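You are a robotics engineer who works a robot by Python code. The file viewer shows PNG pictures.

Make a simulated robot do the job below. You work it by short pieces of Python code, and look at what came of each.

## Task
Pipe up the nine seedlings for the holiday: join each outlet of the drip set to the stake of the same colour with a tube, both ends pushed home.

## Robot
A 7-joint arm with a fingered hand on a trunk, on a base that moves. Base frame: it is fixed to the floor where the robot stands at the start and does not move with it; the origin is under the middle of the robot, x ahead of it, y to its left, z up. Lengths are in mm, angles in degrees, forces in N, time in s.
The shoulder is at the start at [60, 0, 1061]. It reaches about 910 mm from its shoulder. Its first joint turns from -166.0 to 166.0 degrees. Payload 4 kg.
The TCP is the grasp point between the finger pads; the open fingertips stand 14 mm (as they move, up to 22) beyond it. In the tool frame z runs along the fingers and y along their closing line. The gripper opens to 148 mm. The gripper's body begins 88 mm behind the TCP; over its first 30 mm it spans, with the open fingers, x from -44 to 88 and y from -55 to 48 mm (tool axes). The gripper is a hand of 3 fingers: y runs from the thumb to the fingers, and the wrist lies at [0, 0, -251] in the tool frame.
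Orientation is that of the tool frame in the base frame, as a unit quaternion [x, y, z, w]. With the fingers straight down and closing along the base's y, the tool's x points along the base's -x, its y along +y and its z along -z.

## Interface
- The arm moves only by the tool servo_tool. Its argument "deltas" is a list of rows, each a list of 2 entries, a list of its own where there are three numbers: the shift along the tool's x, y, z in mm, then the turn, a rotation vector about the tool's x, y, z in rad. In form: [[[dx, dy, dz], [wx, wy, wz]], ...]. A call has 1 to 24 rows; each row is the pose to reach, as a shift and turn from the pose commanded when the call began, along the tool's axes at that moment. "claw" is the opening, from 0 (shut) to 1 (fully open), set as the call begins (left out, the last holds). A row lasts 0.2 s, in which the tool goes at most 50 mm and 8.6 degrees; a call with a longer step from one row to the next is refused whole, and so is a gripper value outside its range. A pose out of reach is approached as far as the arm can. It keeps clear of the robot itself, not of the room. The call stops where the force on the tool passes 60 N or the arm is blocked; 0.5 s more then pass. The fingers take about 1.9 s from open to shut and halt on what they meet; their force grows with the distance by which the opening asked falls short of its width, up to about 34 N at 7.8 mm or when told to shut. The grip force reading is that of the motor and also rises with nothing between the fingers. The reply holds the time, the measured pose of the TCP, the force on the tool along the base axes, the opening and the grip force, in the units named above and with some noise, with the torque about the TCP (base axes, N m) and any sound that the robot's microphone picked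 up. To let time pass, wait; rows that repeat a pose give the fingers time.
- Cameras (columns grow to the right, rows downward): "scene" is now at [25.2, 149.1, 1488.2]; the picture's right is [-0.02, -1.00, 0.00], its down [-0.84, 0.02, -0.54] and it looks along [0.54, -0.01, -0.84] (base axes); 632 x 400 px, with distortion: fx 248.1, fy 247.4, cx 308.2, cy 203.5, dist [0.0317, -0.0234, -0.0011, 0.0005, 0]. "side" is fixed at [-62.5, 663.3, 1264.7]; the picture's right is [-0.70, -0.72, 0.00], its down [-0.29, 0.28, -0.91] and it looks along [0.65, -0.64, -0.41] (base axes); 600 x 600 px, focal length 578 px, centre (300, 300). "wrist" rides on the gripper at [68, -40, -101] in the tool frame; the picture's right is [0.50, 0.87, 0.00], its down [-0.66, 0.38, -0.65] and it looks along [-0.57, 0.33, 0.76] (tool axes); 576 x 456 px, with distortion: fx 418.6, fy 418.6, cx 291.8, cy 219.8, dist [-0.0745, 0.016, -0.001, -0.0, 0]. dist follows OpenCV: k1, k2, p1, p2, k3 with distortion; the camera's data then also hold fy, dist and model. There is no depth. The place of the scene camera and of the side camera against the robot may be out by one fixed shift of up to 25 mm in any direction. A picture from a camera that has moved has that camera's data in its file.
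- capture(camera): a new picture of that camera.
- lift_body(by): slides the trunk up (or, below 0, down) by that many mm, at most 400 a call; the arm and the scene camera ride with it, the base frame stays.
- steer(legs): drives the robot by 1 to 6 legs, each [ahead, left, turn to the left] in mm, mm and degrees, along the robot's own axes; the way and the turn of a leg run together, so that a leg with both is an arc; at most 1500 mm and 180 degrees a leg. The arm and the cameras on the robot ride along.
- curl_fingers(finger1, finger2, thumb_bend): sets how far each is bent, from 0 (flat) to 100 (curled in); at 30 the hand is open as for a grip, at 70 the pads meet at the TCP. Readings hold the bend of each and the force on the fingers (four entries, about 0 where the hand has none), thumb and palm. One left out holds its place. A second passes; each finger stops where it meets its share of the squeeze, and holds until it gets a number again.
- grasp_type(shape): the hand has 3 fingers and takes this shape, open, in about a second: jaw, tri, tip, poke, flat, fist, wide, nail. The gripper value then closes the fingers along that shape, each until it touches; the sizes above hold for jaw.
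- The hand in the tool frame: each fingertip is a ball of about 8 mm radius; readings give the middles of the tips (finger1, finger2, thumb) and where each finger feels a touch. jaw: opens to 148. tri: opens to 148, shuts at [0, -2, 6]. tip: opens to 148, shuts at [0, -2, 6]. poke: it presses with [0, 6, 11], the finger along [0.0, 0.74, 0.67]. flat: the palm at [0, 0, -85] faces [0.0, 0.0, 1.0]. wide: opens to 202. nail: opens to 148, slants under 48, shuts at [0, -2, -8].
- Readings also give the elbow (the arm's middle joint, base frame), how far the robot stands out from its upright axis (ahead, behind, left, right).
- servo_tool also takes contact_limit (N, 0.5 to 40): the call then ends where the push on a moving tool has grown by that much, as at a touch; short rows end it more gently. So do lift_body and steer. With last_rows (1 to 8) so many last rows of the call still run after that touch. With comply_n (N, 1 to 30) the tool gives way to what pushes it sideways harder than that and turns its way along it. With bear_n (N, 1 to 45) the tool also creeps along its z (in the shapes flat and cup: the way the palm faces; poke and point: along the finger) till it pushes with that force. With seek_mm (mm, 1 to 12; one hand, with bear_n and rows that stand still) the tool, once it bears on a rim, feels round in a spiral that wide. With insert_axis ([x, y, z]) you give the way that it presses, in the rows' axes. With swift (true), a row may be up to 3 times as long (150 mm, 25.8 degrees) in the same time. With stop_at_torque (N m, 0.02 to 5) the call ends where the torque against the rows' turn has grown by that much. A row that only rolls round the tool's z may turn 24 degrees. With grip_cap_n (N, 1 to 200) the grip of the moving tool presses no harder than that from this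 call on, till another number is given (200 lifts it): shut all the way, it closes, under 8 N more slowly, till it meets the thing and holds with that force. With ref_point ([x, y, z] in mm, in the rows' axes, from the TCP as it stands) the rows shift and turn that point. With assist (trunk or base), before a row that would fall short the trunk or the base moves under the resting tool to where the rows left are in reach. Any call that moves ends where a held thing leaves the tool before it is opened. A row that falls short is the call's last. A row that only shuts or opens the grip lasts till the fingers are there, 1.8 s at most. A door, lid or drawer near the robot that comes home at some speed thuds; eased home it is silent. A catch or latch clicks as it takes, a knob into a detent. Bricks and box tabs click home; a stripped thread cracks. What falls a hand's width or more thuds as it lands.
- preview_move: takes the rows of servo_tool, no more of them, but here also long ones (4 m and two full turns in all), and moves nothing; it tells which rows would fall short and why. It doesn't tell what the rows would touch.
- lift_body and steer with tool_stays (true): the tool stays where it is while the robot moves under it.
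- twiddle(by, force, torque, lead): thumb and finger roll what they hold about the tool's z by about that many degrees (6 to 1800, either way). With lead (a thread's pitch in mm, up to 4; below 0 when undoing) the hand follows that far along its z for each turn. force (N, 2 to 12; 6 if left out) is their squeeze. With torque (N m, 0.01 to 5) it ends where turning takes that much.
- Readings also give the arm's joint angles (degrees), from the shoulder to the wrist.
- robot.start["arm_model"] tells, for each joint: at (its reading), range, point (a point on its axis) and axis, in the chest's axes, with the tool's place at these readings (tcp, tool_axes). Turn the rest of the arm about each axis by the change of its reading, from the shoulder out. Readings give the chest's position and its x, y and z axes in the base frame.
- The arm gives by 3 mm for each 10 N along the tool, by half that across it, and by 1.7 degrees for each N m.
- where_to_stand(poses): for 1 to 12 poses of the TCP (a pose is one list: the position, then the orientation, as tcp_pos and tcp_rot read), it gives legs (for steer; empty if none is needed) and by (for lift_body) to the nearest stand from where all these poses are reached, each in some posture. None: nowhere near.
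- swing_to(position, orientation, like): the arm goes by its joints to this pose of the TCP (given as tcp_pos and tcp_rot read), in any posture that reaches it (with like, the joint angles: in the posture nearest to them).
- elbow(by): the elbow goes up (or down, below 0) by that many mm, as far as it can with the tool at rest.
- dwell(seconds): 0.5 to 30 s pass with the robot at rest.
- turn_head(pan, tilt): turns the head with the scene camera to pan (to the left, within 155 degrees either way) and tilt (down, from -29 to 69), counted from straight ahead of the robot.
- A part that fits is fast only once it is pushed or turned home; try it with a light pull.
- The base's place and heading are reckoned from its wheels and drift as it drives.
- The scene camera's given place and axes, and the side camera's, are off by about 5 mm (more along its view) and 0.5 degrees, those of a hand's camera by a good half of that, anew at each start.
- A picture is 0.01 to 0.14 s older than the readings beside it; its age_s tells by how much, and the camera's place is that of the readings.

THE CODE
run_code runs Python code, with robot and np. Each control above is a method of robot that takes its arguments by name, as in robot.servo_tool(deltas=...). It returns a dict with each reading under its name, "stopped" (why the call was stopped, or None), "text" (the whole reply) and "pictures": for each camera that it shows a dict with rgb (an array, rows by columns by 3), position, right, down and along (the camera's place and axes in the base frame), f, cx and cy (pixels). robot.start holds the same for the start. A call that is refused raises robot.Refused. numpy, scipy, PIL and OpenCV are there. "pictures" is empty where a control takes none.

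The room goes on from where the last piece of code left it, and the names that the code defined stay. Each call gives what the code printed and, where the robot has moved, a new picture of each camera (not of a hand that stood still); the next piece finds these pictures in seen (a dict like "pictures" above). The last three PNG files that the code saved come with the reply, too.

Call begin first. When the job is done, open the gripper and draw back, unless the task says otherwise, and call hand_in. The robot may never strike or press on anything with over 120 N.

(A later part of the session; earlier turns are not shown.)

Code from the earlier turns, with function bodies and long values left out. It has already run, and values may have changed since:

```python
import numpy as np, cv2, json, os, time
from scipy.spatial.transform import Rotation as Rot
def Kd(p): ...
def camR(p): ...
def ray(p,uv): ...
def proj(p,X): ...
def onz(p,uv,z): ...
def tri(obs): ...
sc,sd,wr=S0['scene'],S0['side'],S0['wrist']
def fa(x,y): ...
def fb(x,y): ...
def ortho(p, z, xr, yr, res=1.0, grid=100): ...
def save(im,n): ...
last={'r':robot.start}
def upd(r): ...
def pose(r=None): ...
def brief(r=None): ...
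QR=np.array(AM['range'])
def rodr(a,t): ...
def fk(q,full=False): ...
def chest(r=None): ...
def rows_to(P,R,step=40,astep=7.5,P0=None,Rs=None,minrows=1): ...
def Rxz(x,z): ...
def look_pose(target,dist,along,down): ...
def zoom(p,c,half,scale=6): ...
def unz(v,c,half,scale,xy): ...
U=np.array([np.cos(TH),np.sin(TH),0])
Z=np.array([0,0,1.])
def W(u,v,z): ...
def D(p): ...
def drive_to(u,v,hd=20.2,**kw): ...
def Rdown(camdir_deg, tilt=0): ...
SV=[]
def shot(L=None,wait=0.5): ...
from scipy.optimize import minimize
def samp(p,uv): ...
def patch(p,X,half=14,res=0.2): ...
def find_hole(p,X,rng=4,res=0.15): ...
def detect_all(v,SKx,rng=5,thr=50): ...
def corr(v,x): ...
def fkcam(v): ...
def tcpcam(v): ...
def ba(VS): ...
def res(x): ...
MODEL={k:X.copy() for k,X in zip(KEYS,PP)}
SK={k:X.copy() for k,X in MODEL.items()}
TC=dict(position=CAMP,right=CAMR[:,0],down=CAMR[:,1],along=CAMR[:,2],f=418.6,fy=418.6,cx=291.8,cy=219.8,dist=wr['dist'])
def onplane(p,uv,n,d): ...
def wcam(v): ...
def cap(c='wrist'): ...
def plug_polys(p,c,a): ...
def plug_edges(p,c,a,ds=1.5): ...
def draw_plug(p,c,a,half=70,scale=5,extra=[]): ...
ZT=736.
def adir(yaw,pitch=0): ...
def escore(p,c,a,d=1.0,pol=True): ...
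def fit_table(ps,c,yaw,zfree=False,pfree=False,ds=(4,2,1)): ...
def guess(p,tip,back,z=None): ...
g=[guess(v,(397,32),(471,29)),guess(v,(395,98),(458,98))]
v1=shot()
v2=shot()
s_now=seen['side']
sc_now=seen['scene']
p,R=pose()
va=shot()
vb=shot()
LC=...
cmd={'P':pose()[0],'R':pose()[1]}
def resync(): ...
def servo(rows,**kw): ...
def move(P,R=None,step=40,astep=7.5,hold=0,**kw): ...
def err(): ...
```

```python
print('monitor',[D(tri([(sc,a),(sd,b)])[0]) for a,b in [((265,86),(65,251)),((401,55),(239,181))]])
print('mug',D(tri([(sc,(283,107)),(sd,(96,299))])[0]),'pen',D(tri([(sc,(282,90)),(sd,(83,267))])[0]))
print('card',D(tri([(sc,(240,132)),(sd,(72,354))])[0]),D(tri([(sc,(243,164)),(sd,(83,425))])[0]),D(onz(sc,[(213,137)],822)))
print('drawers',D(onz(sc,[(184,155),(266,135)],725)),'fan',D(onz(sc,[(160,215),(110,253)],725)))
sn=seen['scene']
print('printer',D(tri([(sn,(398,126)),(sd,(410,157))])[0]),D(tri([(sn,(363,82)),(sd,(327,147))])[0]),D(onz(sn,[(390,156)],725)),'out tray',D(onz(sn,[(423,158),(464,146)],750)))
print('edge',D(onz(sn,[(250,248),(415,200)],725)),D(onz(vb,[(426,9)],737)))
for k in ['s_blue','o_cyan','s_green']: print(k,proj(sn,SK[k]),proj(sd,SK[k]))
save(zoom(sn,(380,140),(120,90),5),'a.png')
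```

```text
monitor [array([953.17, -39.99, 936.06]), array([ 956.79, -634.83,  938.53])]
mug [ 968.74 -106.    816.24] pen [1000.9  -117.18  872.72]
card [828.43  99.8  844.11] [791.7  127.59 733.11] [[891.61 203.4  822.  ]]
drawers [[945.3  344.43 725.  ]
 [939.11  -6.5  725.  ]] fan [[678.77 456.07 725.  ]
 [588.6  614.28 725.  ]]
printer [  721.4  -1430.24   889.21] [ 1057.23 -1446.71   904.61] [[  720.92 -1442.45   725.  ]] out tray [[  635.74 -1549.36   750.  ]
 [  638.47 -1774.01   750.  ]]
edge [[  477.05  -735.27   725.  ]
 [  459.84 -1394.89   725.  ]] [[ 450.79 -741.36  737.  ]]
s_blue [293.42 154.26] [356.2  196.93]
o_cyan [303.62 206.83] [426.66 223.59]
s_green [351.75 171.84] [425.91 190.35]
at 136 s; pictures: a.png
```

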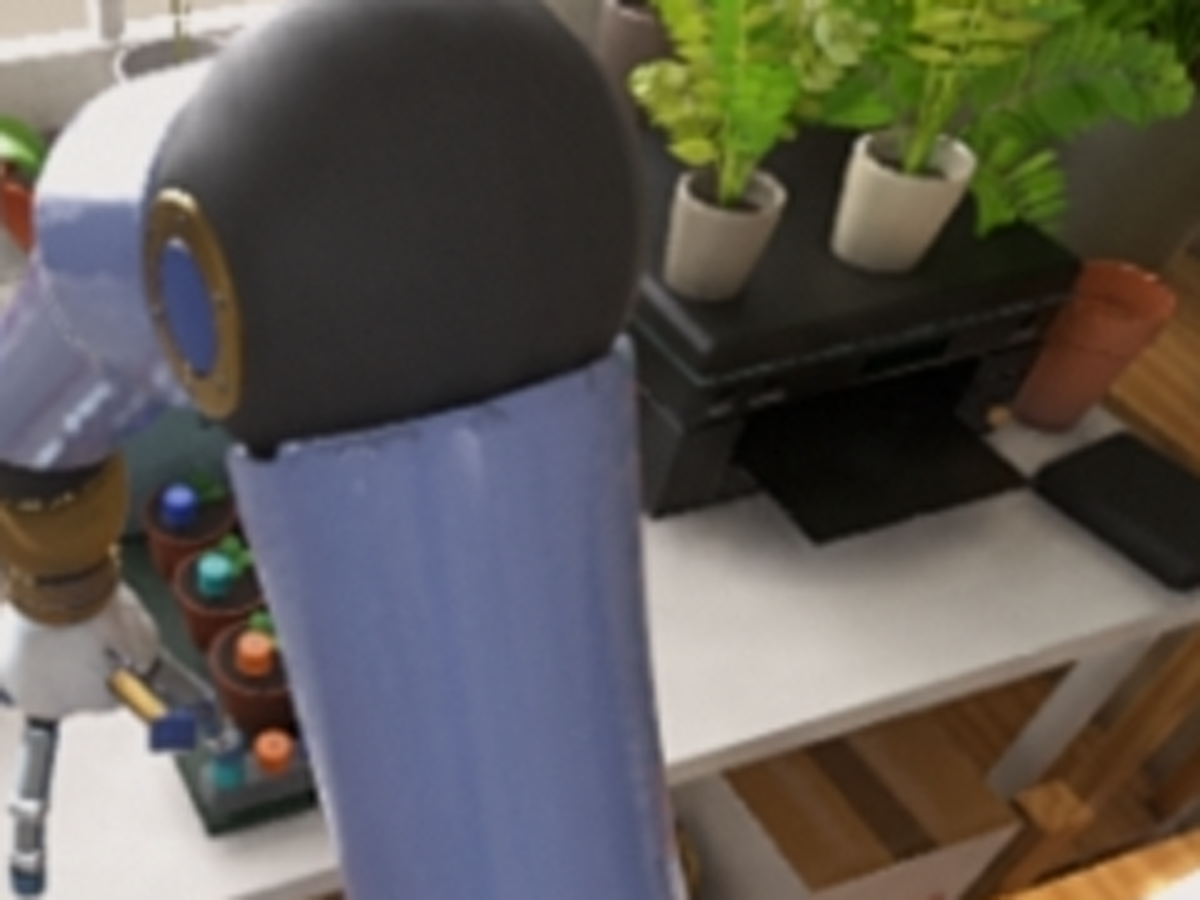

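```python
OFF={'d':np.zeros(3)}   # odometry drift: world = map + OFF
def box(c,h,yaw=0): return dict(c=np.array(c,float),h=np.array(h,float),yaw=np.radians(yaw))
def bx(u0,u1,v0,v1,z0,z1): return box([(u0+u1)/2,(v0+v1)/2,(z0+z1)/2],[(u1-u0)/2,(v1-v0)/2,(z1-z0)/2])
OBS={'laptop':box([810,-677,787],[118,166,52],28.9),'monitor':bx(920,1000,-650,-25,925,1340),'monbase':bx(835,1050,-460,-200,730,755),'mug':bx(895,1000,-175,-50,730,895),
 'card':bx(760,890,85,220,730,862),'drawers':bx(910,1100,-15,360,730,1080),'fan':bx(440,780,440,780,730,1200),'printer':bx(685,1060,-1900,-1410,730,915),'plants':bx(640,1060,-1900,-1370,960,1300),
 'tank':bx(832,890,-1248,-915,730,885),'pots':bx(560,815,-1220,-962,730,812),'bar':bx(518,548,-1250,-936,730,772),'tray':bx(507,886,-1258,-928,730,747),'desk':bx(448,1100,-2000,720,700,736),
 'trestle':bx(-900,280,-1900,-1345,0,760),'sill':bx(1060,1300,-2000,700,730,1500)}
def sdf(P,b):
    q=P-b['c'];c,s=np.cos(b['yaw']),np.sin(b['yaw']);q=np.c_[q[:,0]*c+q[:,1]*s,-q[:,0]*s+q[:,1]*c,q[:,2]]
    d=np.abs(q)-b['h'];return np.linalg.norm(np.maximum(d,0),axis=1)+np.minimum(d.max(1),0)
FD=np.array([[np.sqrt(3)/2,0.5,0],[-np.sqrt(3)/2,0.5,0],[0,-1,0]])
def finger_pts(b):
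    t=(b-30)/40
    tip=np.array([82-73.5*t,6.]);dj=np.array([74-53*t,-15+t]);mj=np.array([60-18*t,-46+6*t])+np.array([6,0])*4*t*(1-t)*0.5;base=np.array([32,-90.])
    return [base,mj,dj,tip]
def hand_spheres(bend):
    S=[];N=[]
    for f,b in enumerate(bend):
        pts=finger_pts(min(b,72));rad=[13,12,9.5,8]
        for k in range(3):
            for t in np.linspace(0,1,5)[1:]:
                r,z=pts[k]*(1-t)+pts[k+1]*t;S.append(np.r_[FD[f]*r+[0,0,z],rad[k]*(1-t)+rad[k+1]*t]);N.append('f%d_%d'%(f,k))
    for s,n in [([0,0,-125,50],'palm'),([0,0,-165,42],'cuff'),([0,0,-205,45],'cuff'),([0,0,-251,52],'wrist'),([72,-43,-108,20],'cam'),([50,-30,-125,12],'cam')]: S.append(s);N.append(n)
    return np.array(S,float),N
def clearance(P,R,bend=None,skip=(),sock=True,top=1):
    bend=last['r']['bend'] if bend is None else bend
    S,N=hand_spheres(bend);X=D(P+R.apply(S[:,:3])-OFF['d']);out=[]
    for k,b in OBS.items():
        if k in skip: continue
        d=sdf(X,b)-S[:,3];out.append((round(float(d.min()),1),k,N[d.argmin()]))
    if sock:
        for k,c in MODEL.items():
            if k in skip: continue
            q=X-D(c);zt=28 if k in DONE else 0
            d=np.hypot(np.maximum(np.hypot(q[:,0],q[:,1])-12,0),np.maximum(q[:,2],0))
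            if zt: d=np.minimum(d,np.hypot(np.maximum(np.hypot(q[:,0],q[:,1])-6,0),np.maximum(q[:,2]-zt,0)))
            d=d-S[:,3];out.append((round(float(d.min()),1),k,N[d.argmin()]))
    out.sort();return out[0] if top==1 else out[:top]
DONE=set()
def path_clear(P,R,bend=None,skip=(),P0=None,R0=None):
    P0=cmd['P'] if P0 is None else P0;R0=cmd['R'] if R0 is None else R0
    w=(R0.inv()*R).as_rotvec();n=int(max(2,np.linalg.norm(P-P0)/10,np.degrees(np.linalg.norm(w))/4))
    return min(clearance(P0+(P-P0)*t,R0*Rot.from_rotvec(w*t),bend,skip) for t in np.linspace(0,1,n+1)[1:])
class Stop(Exception): pass
def move(P,R=None,step=40,astep=7.5,hold=0,margin=8,skip=(),sync=0.6,**kw):
    if R is None: R=cmd['R']
    P=np.array(P,float)
    if margin is not None:
        c=path_clear(P,R,skip=skip)
        if c[0]<margin and c[0]<clearance(cmd['P'],cmd['R'],skip=skip)[0]-0.5: raise Stop('clearance %s'%(c,))
    while True:
        rows=rows_to(P,R,step,astep,cmd['P'],cmd['R'])
        if len(rows)+hold<=24:
            r=servo(rows+[rows[-1]]*hold,**kw); break
        r=servo(rows[:min(24,len(rows)-1)],**kw)
        if r['stopped'] or 'short' in r['text']: break
    p,q=pose(); e=np.linalg.norm(p-P); ea=np.degrees((q.inv()*R).magnitude())
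    if sync:
        cmd['P']=cmd['P']+sync*(p-cmd['P']);cmd['R']=Rot.from_rotvec(sync*(q*cmd['R'].inv()).as_rotvec())*cmd['R']
    if r['stopped'] or e>6 or ea>2:
        print('  move: stopped',r['stopped'],'err',round(e,1),round(ea,1))
        if 'contact_limit' not in kw and (r['stopped'] or e>15 or ea>5): print(r['text']);raise Stop('move failed')
    return r
resync()
def fit_multi(ps,c,yaw,**kw):
    best=None
    for ds in (-5,0,5):
        f=fit_table(ps,c+adir(yaw)*ds,yaw,**kw)
        if best is None or f[3]>best[3]: best=f
    return best
ims=[]
for c,y in g:
  for vv in (v1,v2):
    f=fit_multi([vv],c,y,ds=(3,1.5,1));print(D(f[0]),f[1:]);ims.append(draw_plug(vv,f[0],adir(f[1]),60,4))
save(np.vstack([np.hstack(ims[:2]),np.hstack(ims[2:])]),'a.png')
```

```text
[ 544.15 -647.96  742.  ] (np.float64(-85.74580749304991), np.float64(0.0), np.float64(0.5075367093086243))
[ 542.88 -647.11  742.  ] (np.float64(-86.33564348041718), np.float64(0.0), np.float64(0.6036714911460876))
[ 579.95 -646.02  742.  ] (np.float64(-70.66628737888277), np.float64(0.0), np.float64(0.26429301500320435))
[ 582.73 -643.28  742.  ] (np.float64(-84.49430271313221), np.float64(0.0), np.float64(0.523574948310852))
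at 136 s; pictures: a.png
```

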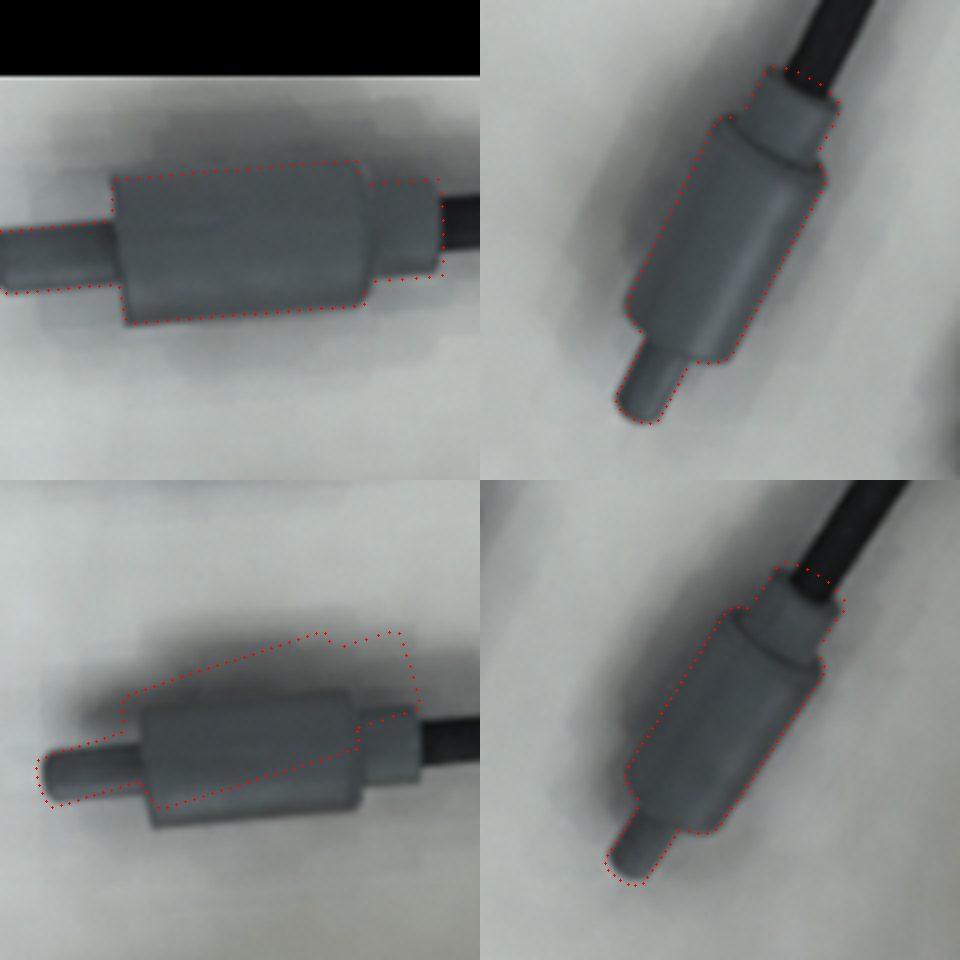

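```python
def ik(P,R,q,base=None,iters=60,w3=1.0):
    c,Rc=chest() if base is None else base
    Pt=Rc.T@(P-c);Rt=Rc.T@R.as_matrix();q=np.array(q,float)
    for it in range(iters):
        p,Rm,pts,axs=fk(q,True);e=np.r_[Pt-p,200*Rot.from_matrix(Rt@Rm.T).as_rotvec()]
        J=np.vstack([np.cross(axs,p-pts).T,200*axs.T]);Ji=J.T@np.linalg.inv(J@J.T+100*np.eye(6))
        mid=QR.mean(1);hr=(QR[:,1]-QR[:,0])/2;x=(q-mid)/hr
        g=-0.25*x**5;g[2]-=w3*0.1*np.radians(q[2])
        dq=Ji@e+(np.eye(7)-np.linalg.pinv(J)@J)@g*(it<iters-8);m=np.abs(dq).max()
        if m>0.3: dq*=0.3/m
        q=np.clip(q+np.degrees(dq),QR[:,0],QR[:,1])
    p,Rm=fk(q);return q,np.linalg.norm(Pt-p)+200*Rot.from_matrix(Rt@Rm.T).magnitude()
def base_at(u,v,hd=20.2,z=1062): return W(u,v,z),Rot.from_euler('z',hd,degrees=True).as_matrix()
def ik_best(P,R,base=None,seeds=None):
    c,Rc=chest() if base is None else base;w=Rc.T@(P-R.apply([0,0,251])-c);a=-np.degrees(np.arctan2(w[1],w[0]-60));out=[]
    for s in seeds or [[a,30,0,90,j5,j6,j7] for j5,j6 in ((0,50),(0,-40)) for j7 in (-100,100)]:
        q,e=ik(P,R,s,base,40)
        if e<2: out.append((round(float(np.minimum(q-QR[:,0],QR[:,1]-q).min()),0),np.round(q)))
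    out.sort(key=lambda t:-t[0]);return out
ez=np.array([0,0,1.])
def grip_frame(j,phi):
    f=np.radians(phi);return np.sin(f)*ez+np.cos(f)*FD[j],-np.cos(f)*ez+np.sin(f)*FD[j],-FD[j]*8.1+6*ez   # axis, up, pinch point (tool frame)
def align(a_t,u_t,a_w,u_w):
    def fr(a,u):
        a=a/np.linalg.norm(a);u=u-a*(u@a);u=u/np.linalg.norm(u);return np.stack([a,u,np.cross(a,u)],1)
    return Rot.from_matrix(fr(a_w,u_w)@fr(a_t,u_t).T)
def pick_pose(c,yaw,j,phi,back=5,h=8):
    a_t,u_t,m=grip_frame(j,phi);a=adir(yaw);R=align(a_t,u_t,a,Z);X=c-a*back;X=np.array([X[0],X[1],ZT+h]);return X-R.apply(m),R
def ins_pose(X,lean,j,phi,h):
    # lean: desk angle toward which the wrist leans; h: pinch point above socket top
    a_t,u_t,m=grip_frame(j,phi);R=align(a_t,u_t,-Z,adir(lean));return X+Z*h-R.apply(m),R
cA=W(543.3,-647.4,742);yA=-86.
for j in (0,2):
    P,R=pick_pose(cA,yA,j,50);b=[60,60,60]
    print(j,clearance(P,R,b,top=3),clearance(P,R,b,skip=['desk']))
    for bv in (-900,-700,-500): print('   ',bv,ik_best(P,R,base_at(0,bv))[:2])
    for lean in (90,135,180):
        P,R=ins_pose(SK['o_purple'],lean,j,50,16);print('  ins',lean,ik_best(P,R)[:2],clearance(P,R,[65,65,65],top=3))
```

```text
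0 [(-4.1, 'desk', 'f1_2'), (2.5, 'laptop', 'cam'), (252.8, 'monbase', 'cam')] (2.5, 'laptop', 'cam')
    -900 [(9.0, array([ -42.,   97.,   20.,   13.,  123., -106.,   13.])), (4.0, array([ -43.,   97.,    5.,   13.,  -42.,  105., -168.]))]
    -700 [(40.0, array([-20.,  67.,  12.,  80., 121., -75.,  32.])), (24.0, array([ -20.,   67.,   11.,   80.,  -58.,   74., -148.]))]
    -500 [(51.0, array([ -3.,  60.,   4.,  96., 107., -57.,  32.])), (29.0, array([-48.,  86., -62.,  96.,  29.,  34., 143.]))]
  ins 90 [(54.0, array([ -0.,  54., -26.,  93., -38.,  30., -11.])), (54.0, array([ 17.,  51.,  -1.,  93., -64.,  42.,   4.]))] [(-6.7, 'o_white', 'f0_2'), (-0.2, 'o_purple', 'f0_2'), (2.0, 'o_yellow', 'f0_1')]
  ins 135 [(32.0, array([ 12.,  45., -22., 115.,  -4., -16., -94.])), (32.0, array([  16.,   44.,  -17.,  115.,    5.,  -16., -105.]))] [(-0.2, 'o_purple', 'f0_2'), (4.3, 'o_white', 'f0_2'), (6.7, 'pots', 'f1_2')]
  ins 180 [(40.0, array([  83.,   59.,   49.,  107.,  -63.,    6., -120.])), (40.0, array([ 55.,  46.,  11., 107.,  90.,  22., 106.]))] [(-0.2, 'o_purple', 'f0_2'), (10.2, 'o_white', 'f1_2'), (13.5, 'bar', 'f0_2')]
2 [(-4.1, 'desk', 'f0_2'), (32.9, 'laptop', 'f1_0'), (256.2, 'tray', 'f2_2')] (32.9, 'laptop', 'f1_0')
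    -900 [(11.0, array([-45.,  97., -14.,  13., -24., 103., -50.])), (11.0, array([-45.,  97., -11.,  13., -27., 104., -50.]))]
    -700 [(51.0, array([-35.,  67., -11.,  80., -39.,  64., -38.])), (47.0, array([-28.,  66.,  -1.,  80., -48.,  68., -33.]))]
    -500 [(51.0, array([-18.,  62., -16.,  96., -56.,  45., -36.])), (21.0, array([ -5.,  60.,   1.,  96., 109., -55., 151.]))]
  ins 90 [(54.0, array([  4.,  53., -19.,  93., -47.,  33., 114.])), (54.0, array([ 27.,  52.,  13.,  93., 105., -49., -52.]))] [(-6.7, 'o_white', 'f2_2'), (-0.2, 'o_purple', 'f2_2'), (2.0, 'o_yellow', 'f2_1')]
  ins 135 [(32.0, array([ 36.,  43.,   8., 115.,  38., -21., -28.])), (32.0, array([  5.,  47., -30., 115., -20., -17.,  46.]))] [(-0.2, 'o_purple', 'f2_2'), (4.3, 'o_white', 'f2_2'), (6.7, 'pots', 'f0_2')]
  ins 180 [(40.0, array([  77.,   54.,   39.,  107.,   43.,    4., -100.])), (40.0, array([ 82.,  58.,  47., 107., -54.,   5.,  -8.]))] [(-0.2, 'o_purple', 'f2_2'), (10.2, 'o_white', 'f0_2'), (13.5, 'bar', 'f2_2')]
at 136 s; pictures: none, as the robot has not moved
```

```python
def finger_pts(b):
    base=np.array([32,-90.])
    if b<=70:
        t=(b-30)/40
        return [base,np.array([60-18*t,-46+6*t])+np.array([3,0])*4*t*(1-t),np.array([74-53*t,-15+t]),np.array([82-73.5*t,6.])]
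    t=(b-70)/30
    return [base,np.array([42-14*t,-40-1.5*t]),np.array([21-27*t,-14-19*t]),np.array([8.5-37.3*t,6-44*t])]
def hand_spheres(bend):
    S=[];N=[]
    for f,b in enumerate(bend):
        pts=finger_pts(b);rad=[13,12,9.5,8]
        for k in range(3):
            for t in np.linspace(0,1,5)[1:]:
                r,z=pts[k]*(1-t)+pts[k+1]*t;S.append(np.r_[FD[f]*r+[0,0,z],rad[k]*(1-t)+rad[k+1]*t]);N.append('f%d_%d'%(f,k))
    for s,n in [([0,0,-125,50],'palm'),([0,0,-165,42],'cuff'),([0,0,-205,45],'cuff'),([0,0,-251,52],'wrist'),([72,-43,-108,20],'cam'),([50,-30,-125,12],'cam')]: S.append(s);N.append(n)
    return np.array(S,float),N
FN=['finger1','finger2','thumb_bend']
def curl(j,pinch=None,top=None):
    kw={}
    for i in range(3):
        if i==j and top is not None: kw[FN[i]]=top
        if i!=j and pinch is not None: kw[FN[i]]=pinch
    return upd(robot.curl_fingers(**kw))
def fing(r=None):
    r=r or last['r'];print('  bend',r['bend'],'tips',r['fingertips'],'ff',r['finger forces'],'F',r['contact_force'])
def drive(u,v,hd=20.2,**kw):
    r=drive_to(u,v,hd,**kw);resync();return r
move(W(450,-850,950));curl(2,50,100);curl(2,62);fing()
drive(0,-650)
P,R=pick_pose(cA,yA,2,45)
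move(P+Z*100,R);move(P+Z*35,R);v=shot();print(last['r']['joint angles'])
save(draw_plug(v,cA,adir(yA),100,4),'a.png')
```

```text
bend [62.0, 62.0, 100.0] tips [[20.1, 12.5, 6.2], [-20.2, 11.3, 7.1], [-0.4, 28.0, -39.7]] ff [0.0, 0.1, 0.0, 0.1, 0.1, 0.1] F [0.1, -0.5, 1.1]
base [  -1.85 -654.62] 19.6 None
[-30.0, 57.2, -10.6, 90.1, -40.5, 57.2, -41.9]
at 146 s; pictures: scene, wrist, side, a.png
```

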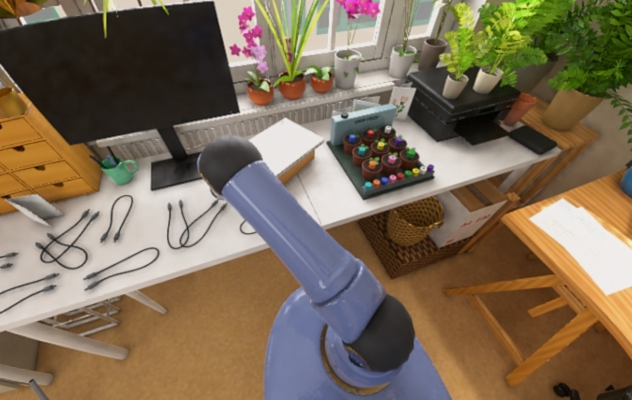

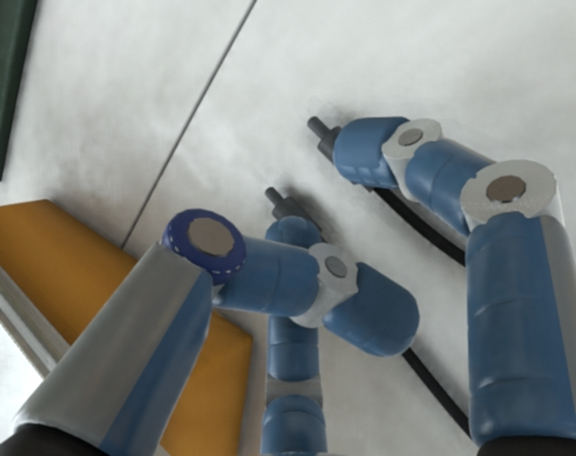

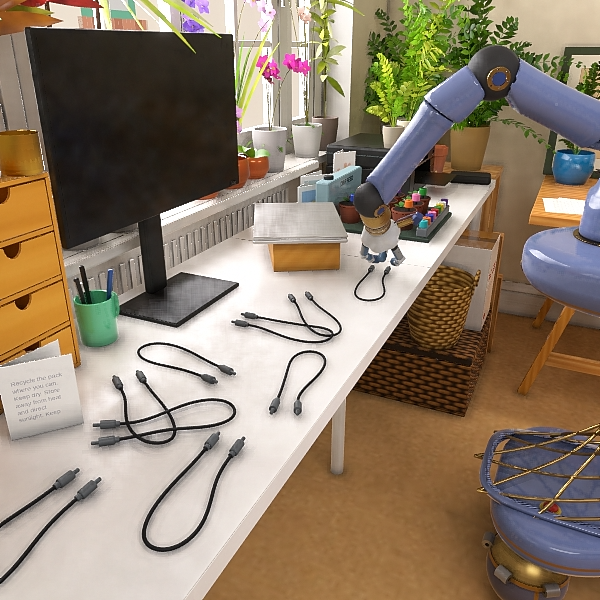

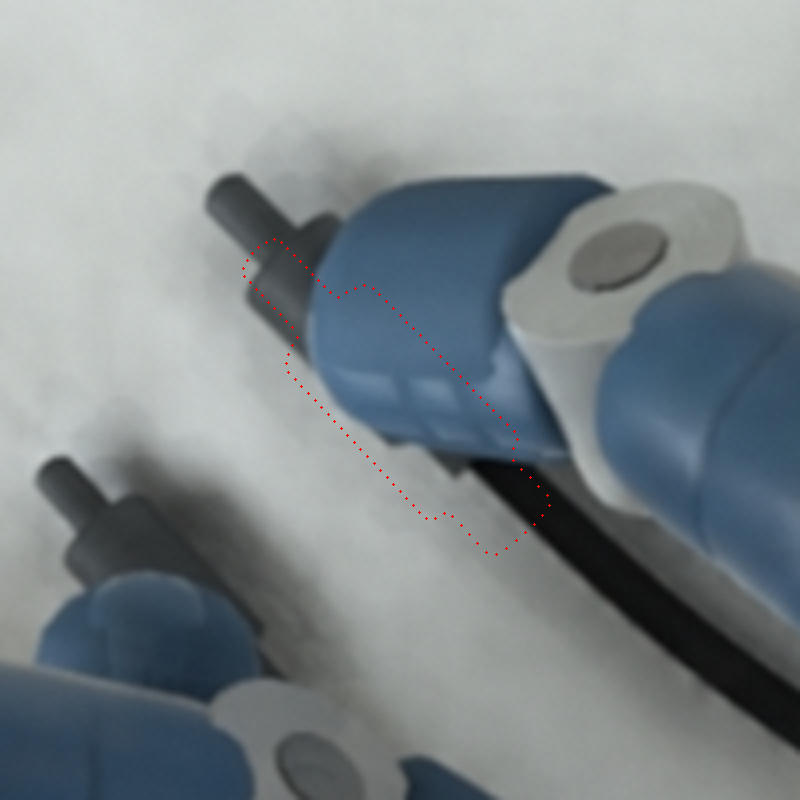

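```python
def search_plug(p,c,yaw,rng=20,yr=12,ys=4,z=None,pitch=0):
    g=cv2.GaussianBlur(p['rgb'].astype('f4').mean(2),(0,0),1.0)
    gx=cv2.Sobel(g,cv2.CV_32F,1,0)/4;gy=cv2.Sobel(g,cv2.CV_32F,0,1)/4
    uv0=proj(p,c);px=418.6/np.linalg.norm(c-p['position']);n=int(rng*px);M=n+160
    gx=cv2.copyMakeBorder(gx,M,M,M,M,cv2.BORDER_CONSTANT);gy=cv2.copyMakeBorder(gy,M,M,M,M,cv2.BORDER_CONSTANT)
    cands=[]
    for y in np.arange(yaw-yr,yaw+yr+0.1,ys):
        x,nr,i=plug_edges(p,c,adir(y,pitch));x=np.round(x).astype(int)+M;acc=0
        for (a,b),(nx,ny) in zip(x,nr):
            acc=acc+np.tanh((gx[b-n:b+n+1,a-n:a+n+1]*nx+gy[b-n:b+n+1,a-n:a+n+1]*ny)/20)
        acc/=len(x);k,l=np.unravel_index(acc.argmax(),acc.shape)
        cands.append((acc.max(),onz(p,uv0+[l-n,k-n],c[2]),y))
    cands.sort(key=lambda t:-t[0])
    fs=[fit_table([p],cc,y,ds=(2,1)) for s,cc,y in cands[:3]]
    return max(fs,key=lambda f:f[3])
move(P+Z*35-adir(yA)*35,R);v=shot()
t0=time.time();f=search_plug(v,cA,yA);print(D(f[0]),f[1:],time.time()-t0)
save(draw_plug(v,f[0],adir(f[1]),80,4),'a.png')
```

```text
[ 542.48 -656.45  742.  ] (np.float64(-85.15134338197272), np.float64(0.0), np.float64(0.5940377116203308)) 1.8637876510620117
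at 147 s; pictures: scene, wrist, side, a.png
```

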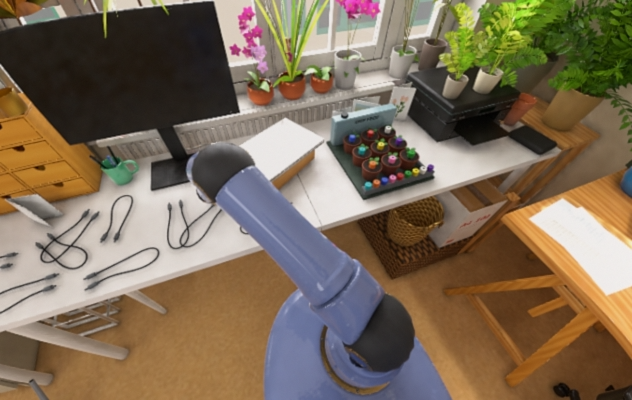

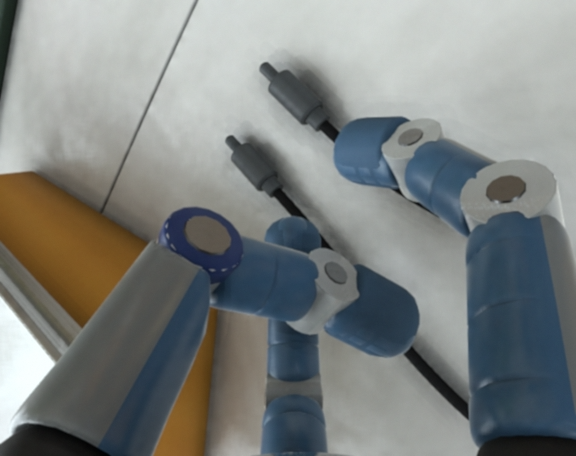

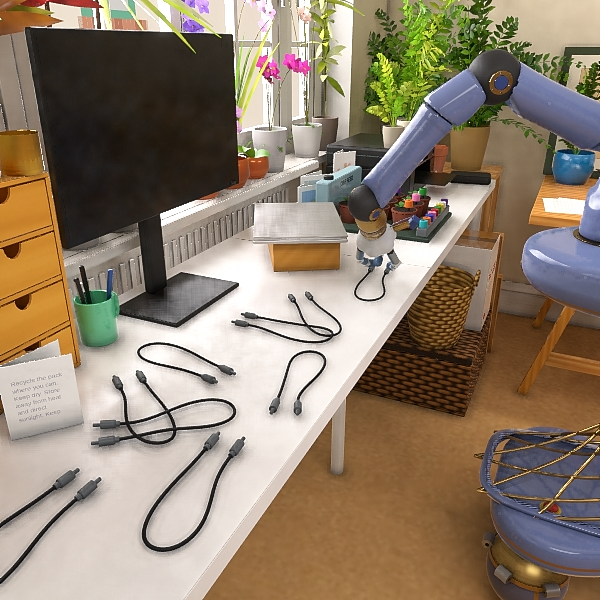

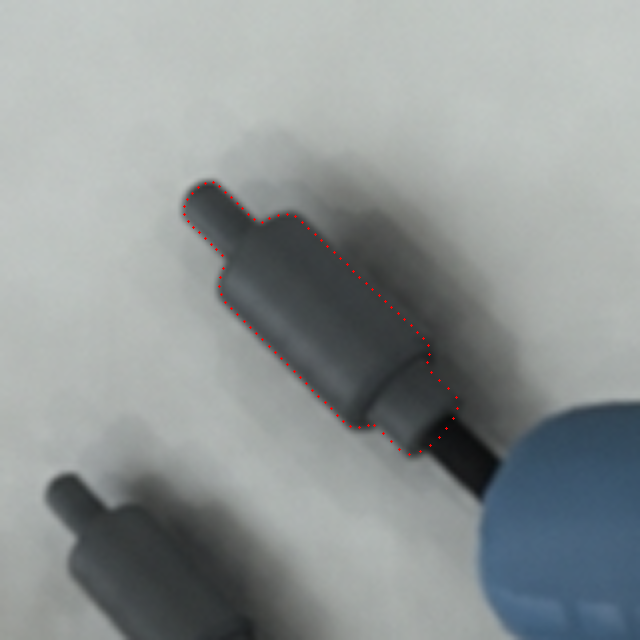

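```python
cA,yA=f[0],f[1];OFF['d']=W(0,-9,0)
P,R=pick_pose(cA,yA,2,45,back=3)
def precise(P,R=None,n=2,tol=1.0,**kw):
    move(P,R,**kw)
    for i in range(n):
        if np.linalg.norm(cmd['P']-P)<tol: break
        move(P,R,**kw)
precise(P+Z*16,R,skip=['desk']);v=shot();print(err())
r=move(P-Z*6,R,step=1.5,contact_limit=2.5,skip=['desk']);print(r['text'])
p,Rn=pose();print(D(p-P),[ (p+Rn.apply(t))[2] for t in r['fingertips']])
v2=shot();fing()
save(np.hstack([draw_plug(w,cA,adir(yA),80,4) for w in (v,v2)]),'a.png')
```

```text
[-0.62 -0.31  0.51  0.14  0.05  0.19]
  move: stopped stopped in row 14: the force on the tool changed by as much as was asked; the commanded pose now lies on the row's line, as far along as the tool got err 8.0 0.3
time_s: 152.5
tcp_pos: [734.7, -428.4, 755.9]
tcp_rot: [-0.203, 0.901, -0.374, 0.083]
contact_force: [0.3, -1.1, 3.8]
moment: [-0.01, 0.0, -0.01]
gripper_width: 36.3
gripper_force: 2.8
shape: fingers
bend: [62.0, 62.0, 100.0]
finger forces: [2.0, 2.1, 0.1, 0.0, 0.1, 0.1]
fingertips: [[18.5, 11.5, 5.7], [-19.0, 11.6, 6.2], [0.4, 28.8, -37.7]]
touch: [[15.5, 14.6, 15.6], [-15.9, 14.9, 15.1], -]
joint angles: [-29.8, 60.7, -11.3, 90.7, -42.5, 53.1, -39.8]
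elbow: [491.9, -360.3, 1191.4]
joints allow a turn about the tool's z of: [280.0, -140.0]
trunk travel left (down, up): [-496.0, 94.0]
robot x, y, heading: [224.4, -615.3, 19.6]
stands out: [598.0, 327.0, 316.0, 321.0]
chest position: [225.0, -614.7, 1061.6]
chest axes: [[0.9431, 0.3325, 0.0001], [-0.3325, 0.9431, 0.0], [-0.0001, 0.0, 1.0]]
head pan, tilt: [-19.9, 52.0]
stopped in row 14: the force on the tool changed by as much as was asked; the commanded pose now lies on the row's line, as far along as the tool got
[-0.77 -0.8   1.93] [np.float64(743.7758895751543), np.float64(743.2664628541421), np.float64(762.1475485984346)]
  bend [62.0, 62.0, 100.0] tips [[18.5, 11.5, 5.7], [-19.0, 11.6, 6.2], [0.4, 28.8, -37.7]] ff [1.9, 2.1, 0.1, 0.1, 0.0, 0.0] F [-0.1, -1.4, 4.2]
at 153 s; pictures: scene, wrist, side, a.png
```

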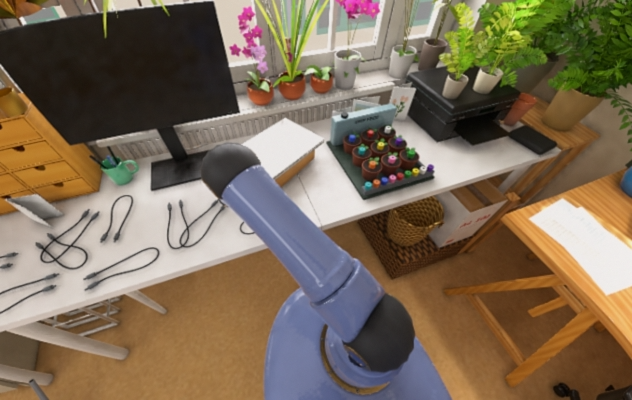

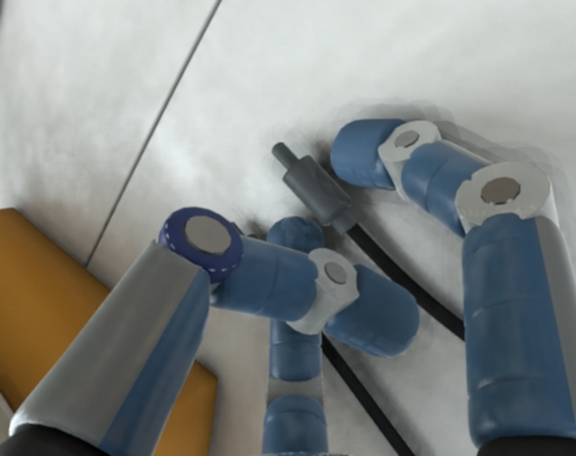

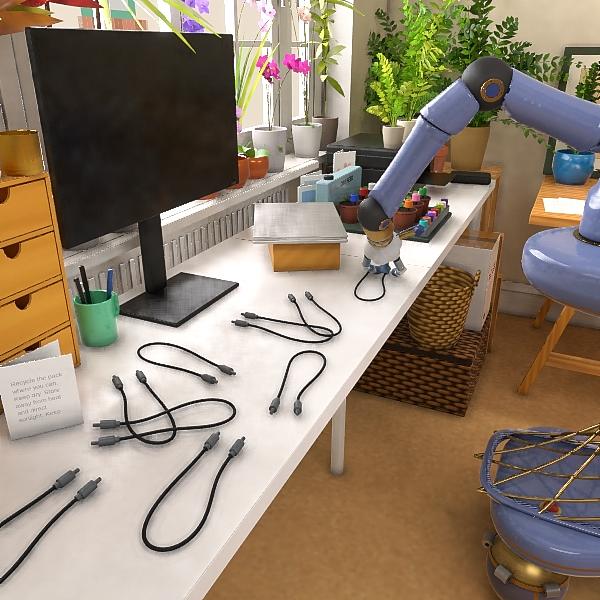

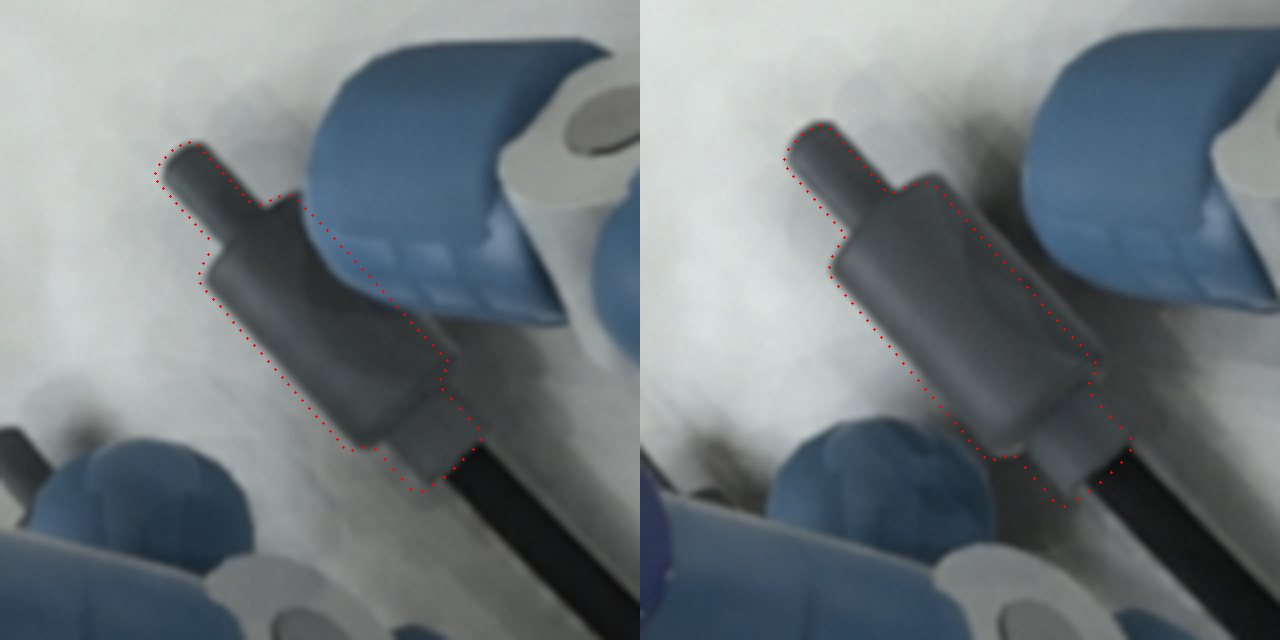

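```python
def fing(r=None):
    r=r or last['r'];print('  bend',r['bend'],'tips',r['fingertips'],'touch',r.get('touch'),'ff',r['finger forces'],'F',r['contact_force'],'gf',r['gripper_force'])
curl(2,64.5);fing();va=cap()
r=move(cmd['P']-Z*4,R,step=1,contact_limit=2.5,skip=['desk']);fing();print(D(pose()[0]-P))
curl(2,72);fing();vb=shot();fing()
save(np.hstack([zoom(w,(315,190),80,4) for w in (va,vb)]),'a.png')
```

```text
bend [64.0, 64.0, 100.0] tips [[17.4, 10.7, 4.9], [-17.1, 10.4, 5.9], [0.4, 28.8, -37.7]] touch [[14.1, 13.5, 14.2], None, None] ff [0.5, 0.1, 0.0, 0.0, 0.0, 0.0] F [-0.5, 1.4, 0.7] gf 0.3
  move: stopped stopped in row 4: the force on the tool changed by as much as was asked; the commanded pose now lies on the row's line, as far along as the tool got err 3.9 0.3
  bend [64.0, 64.0, 100.0] tips [[17.6, 10.7, 6.0], [-16.3, 10.4, 6.5], [0.4, 28.8, -37.7]] touch [[12.6, 13.5, 15.0], [-13.1, 12.7, 15.0], None] ff [2.3, 2.7, 0.1, 0.0, 0.0, 0.1] F [0.4, -0.8, 4.8] gf 2.8
[-0.84 -0.13  1.73]
  bend [66.0, 67.0, 100.0] tips [[13.2, 4.1, 7.8], [-11.4, 3.3, 6.7], [0.4, 28.8, -37.7]] touch [[7.4, 4.9, 8.2], [-6.4, 5.8, 7.5], None] ff [3.4, 3.3, 0.0, 0.1, 0.0, 0.0] F [0.6, 0.0, 0.7] gf 3.1
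  bend [66.0, 67.0, 100.0] tips [[13.2, 4.1, 7.8], [-10.9, 5.1, 6.3], [0.4, 28.8, -37.7]] touch [[7.5, 5.2, 9.1], [-5.8, 6.4, 8.5], None] ff [3.4, 3.3, 0.1, 0.0, 0.1, 0.0] F [-0.4, -0.4, -1.1] gf 3.3
at 157 s; pictures: scene, wrist, side, a.png
```

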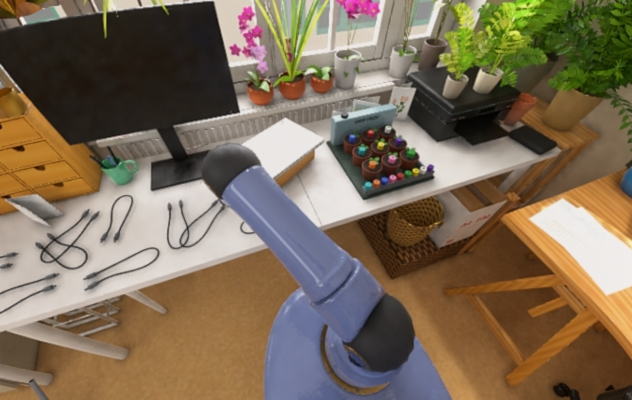

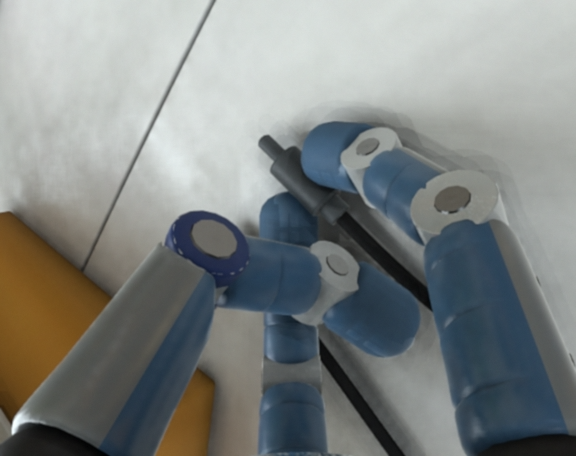

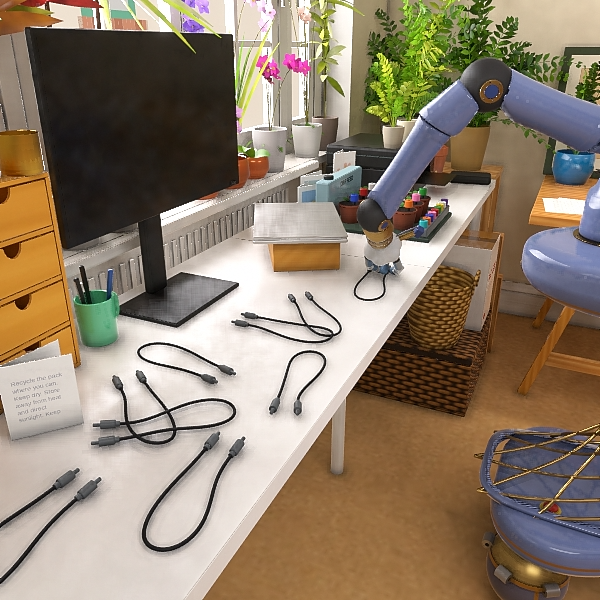

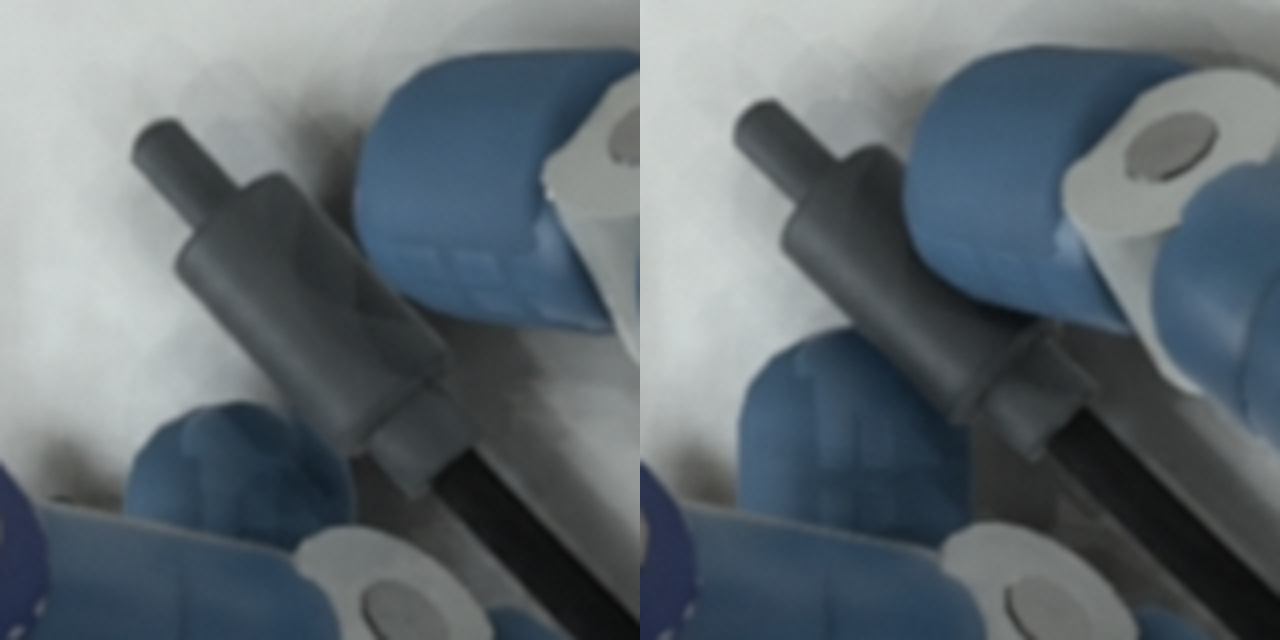

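```python
print(last['r']['text'])
r=move(cmd['P']+Z*15,R,step=4,skip=['desk']);fing();ims=[cap()]
for b in (75,80):
    curl(2,b);fing();ims.append(shot());fing()
save(np.hstack([zoom(w,(305,190),70,3) for w in ims]),'a.png')
```

```text
time_s: 157.0
tcp_pos: [733.8, -427.0, 754.9]
tcp_rot: [-0.2, 0.902, -0.375, 0.08]
contact_force: [-0.4, -0.4, -1.1]
mean force: [0.02, -0.04, 0.14]
moment: [0.01, 0.01, 0.04]
gripper_width: 39.1
gripper_force: 3.3
shape: fingers
bend: [66.0, 67.0, 100.0]
finger forces: [3.4, 3.3, 0.1, 0.0, 0.1, 0.0]
fingertips: [[13.2, 4.1, 7.8], [-10.9, 5.1, 6.3], [0.4, 28.8, -37.7]]
touch: [[7.5, 5.2, 9.1], [-5.8, 6.4, 8.5], -]
joint angles: [-29.6, 61.1, -11.2, 90.3, -42.2, 53.3, -39.7]
elbow: [493.8, -363.2, 1193.1]
trunk travel left (down, up): [-496.0, 94.0]
robot x, y, heading: [224.4, -615.3, 19.6]
stands out: [590.0, 327.0, 316.0, 321.0]
chest position: [225.2, -614.5, 1061.6]
chest axes: [[0.943, 0.3327, -0.0001], [-0.3327, 0.943, -0.0001], [0.0001, 0.0002, 1.0]]
head pan, tilt: [-19.9, 52.0]
  bend [66.0, 67.0, 100.0] tips [[13.2, 4.1, 7.8], [-10.9, 5.1, 6.3], [0.4, 28.8, -37.7]] touch [[7.3, 4.6, 8.9], [-6.1, 6.7, 8.6], None] ff [3.4, 3.2, 0.0, 0.0, 0.1, 0.0] F [-0.2, -0.2, 0.1] gf 3.1
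  bend [68.0, 69.0, 100.0] tips [[11.4, 2.0, 6.1], [-11.0, 1.7, 4.9], [0.4, 28.8, -37.7]] touch [[7.3, 3.2, 6.9], [-5.3, 3.4, 6.6], None] ff [8.4, 8.1, 0.0, 0.1, 0.1, 0.0] F [0.7, 0.0, -0.6] gf 8.1
  bend [68.0, 69.0, 100.0] tips [[11.4, 2.0, 6.1], [-11.0, 1.7, 4.9], [0.4, 28.8, -37.7]] touch [[6.8, 3.0, 6.3], [-4.8, 3.7, 6.7], None] ff [8.4, 8.2, 0.0, 0.1, 0.0, 0.1] F [0.9, -0.6, -0.1] gf 7.8
  bend [69.0, 71.0, 100.0] tips [[12.6, 0.0, 5.0], [-9.4, 0.3, 4.7], [0.0, 29.1, -39.3]] touch [[6.8, 0.2, 5.8], [-5.7, 1.4, 5.2], None] ff [10.1, 9.7, 0.0, 0.0, 0.1, 0.0] F [1.0, 0.5, 0.0] gf 10.2
  bend [69.0, 71.0, 100.0] tips [[12.6, 0.0, 5.0], [-9.4, 0.3, 4.7], [-0.4, 28.1, -39.4]] touch [[6.8, 0.2, 5.6], [-4.8, 0.8, 5.0], None] ff [10.2, 9.7, 0.0, 0.1, 0.1, 0.0] F [-1.1, 0.4, 0.0] gf 9.9
at 161 s; pictures: scene, wrist, side, a.png
```

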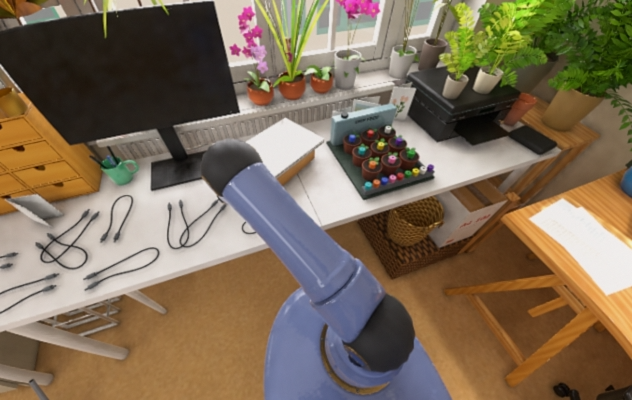

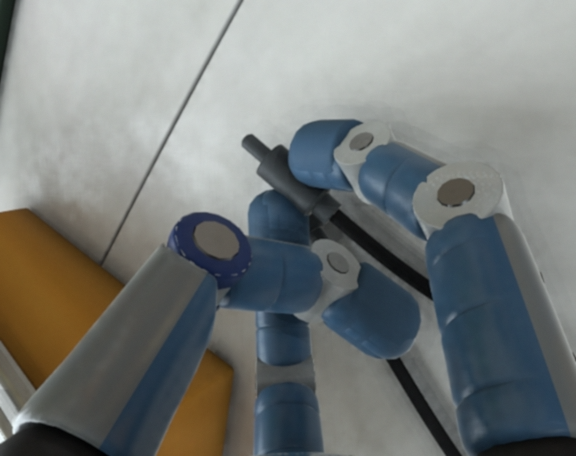

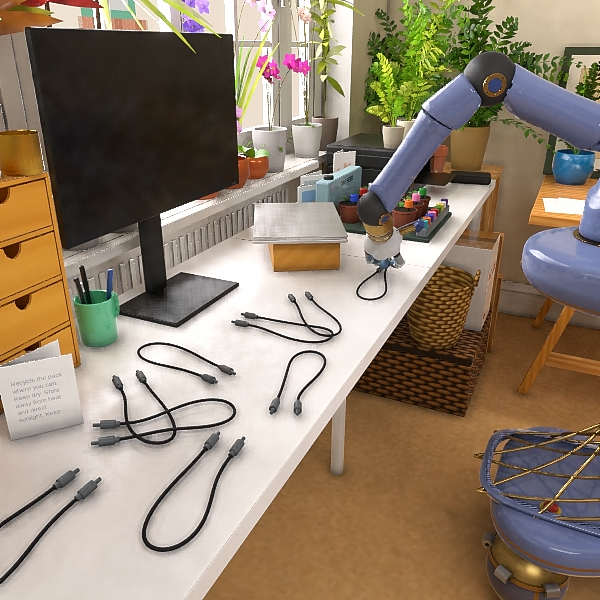

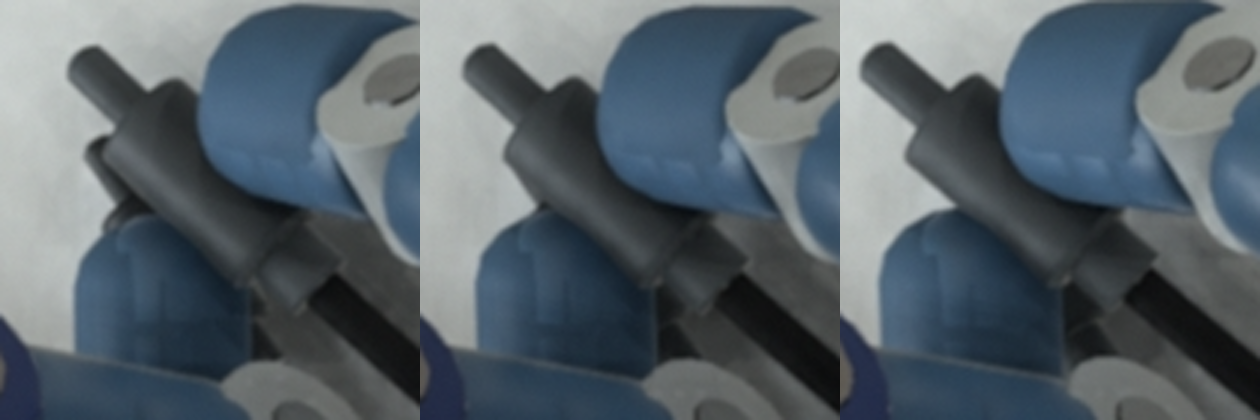

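```python
def tcam(v):
    q=dict(TC);q['rgb']=v['rgb'];return q
def finger_mask(rgb):
    f=rgb.astype('f4');r,g,b=f[...,0],f[...,1],f[...,2]
    m=((b-r)>0.28*b+3)&(b>g)&(g>r)
    return cv2.morphologyEx(m.astype('u1'),cv2.MORPH_OPEN,np.ones((3,3),'u1'))
def hand_fit(vs,j,c0,a0,xprior=None,ds=(3,1.5,0.9),wx=0.6,smax=None):
    if isinstance(vs,dict): vs=[vs]
    qs=[tcam(v) for v in vs];ex=np.cross(ez,FD[j]);a0=a0/np.linalg.norm(a0);e2=np.cross(a0,ex);e2/=np.linalg.norm(e2);e1=np.cross(e2,a0)
    if xprior is None: xprior=0.
    def un(y):
        a=a0+np.radians(3*y[3])*e1+np.radians(3*y[4])*e2;return c0+y[0]*e1+y[1]*e2+y[2]*a0,a/np.linalg.norm(a)
    ms=[cv2.dilate(finger_mask(v['rgb']),np.ones((5,5),'u1')) for v in vs]
    def sc(y,d):
        c,a=un(y);x,n,i=plug_edges(TC,c,a);s=0
        xi=np.clip(np.round(x).astype(int),0,[575,455])
        for q,m in zip(qs,ms):
            g=np.linalg.norm(samp(q,x+n*d)-samp(q,x-n*d),axis=1)/1.7
            w=np.where(m[xi[:,1],xi[:,0]]>0,0.3,np.tanh(g/35))
            s+=w.mean()/len(qs)
        return s-0.004*(((c-4*a)@ex-xprior)/wx)**2-0.004*(np.degrees(a@ex)/3)**2
    y=np.zeros(5)
    for d in ds:
        for rep in range(2):
            s=minimize(lambda y:-sc(y,d),y,method='Nelder-Mead',options=dict(initial_simplex=np.vstack([y,y+np.eye(5)*d*0.4*(1-2*rep)]),xatol=0.03,fatol=1e-4));y=s.x
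    c,a=un(y);return c,a,-s.fun
def hand_guess(j,tip,back,xp=0.):
    ex=np.cross(ez,FD[j]);t=onplane(TC,tip,ex,xp);b=onplane(TC,back,ex,xp);a=(t-b)/np.linalg.norm(t-b);return t-a*21.5,a
def pinch_x(j,r=None):
    r=r or last['r'];T=np.array(r['fingertips']);return np.delete(T,j,0).mean(0)@np.cross(ez,FD[j])
v=ims[-1];c0,a0=hand_guess(2,(246,139),(335,213),1.0);print(c0,a0)
t0=time.time();hc,ha,s=hand_fit(v,2,c0,a0,1.0);print(hc,ha,s,np.degrees(np.arctan2(ha[2],ha@FD[2])),time.time()-t0)
im1=draw_plug(tcam(v),hc,ha,70,4)
r=move(cmd['P']+Z*140-U*20,R,step=20);fing();v=shot()
save(np.hstack([im1,draw_plug(tcam(v),hc,ha,70,4)]),'a.png')
```

```text
[ 1.   -0.01  9.09] [ 0.   -0.88  0.48]
[ 0.31 -0.8   9.81] [-0.01 -0.85  0.52] 0.6100744578967526 31.661023388265992 2.1731929779052734
  bend [69.0, 71.0, 100.0] tips [[12.6, 0.0, 5.0], [-10.4, 0.4, 2.9], [-0.4, 28.1, -39.4]] touch [[6.9, -0.5, 6.5], [-4.5, 1.7, 5.0], None] ff [9.9, 9.6, 0.0, 0.0, 0.0, 0.0] F [-0.2, -0.1, -0.5] gf 9.6
at 165 s; pictures: scene, wrist, side, a.png
```

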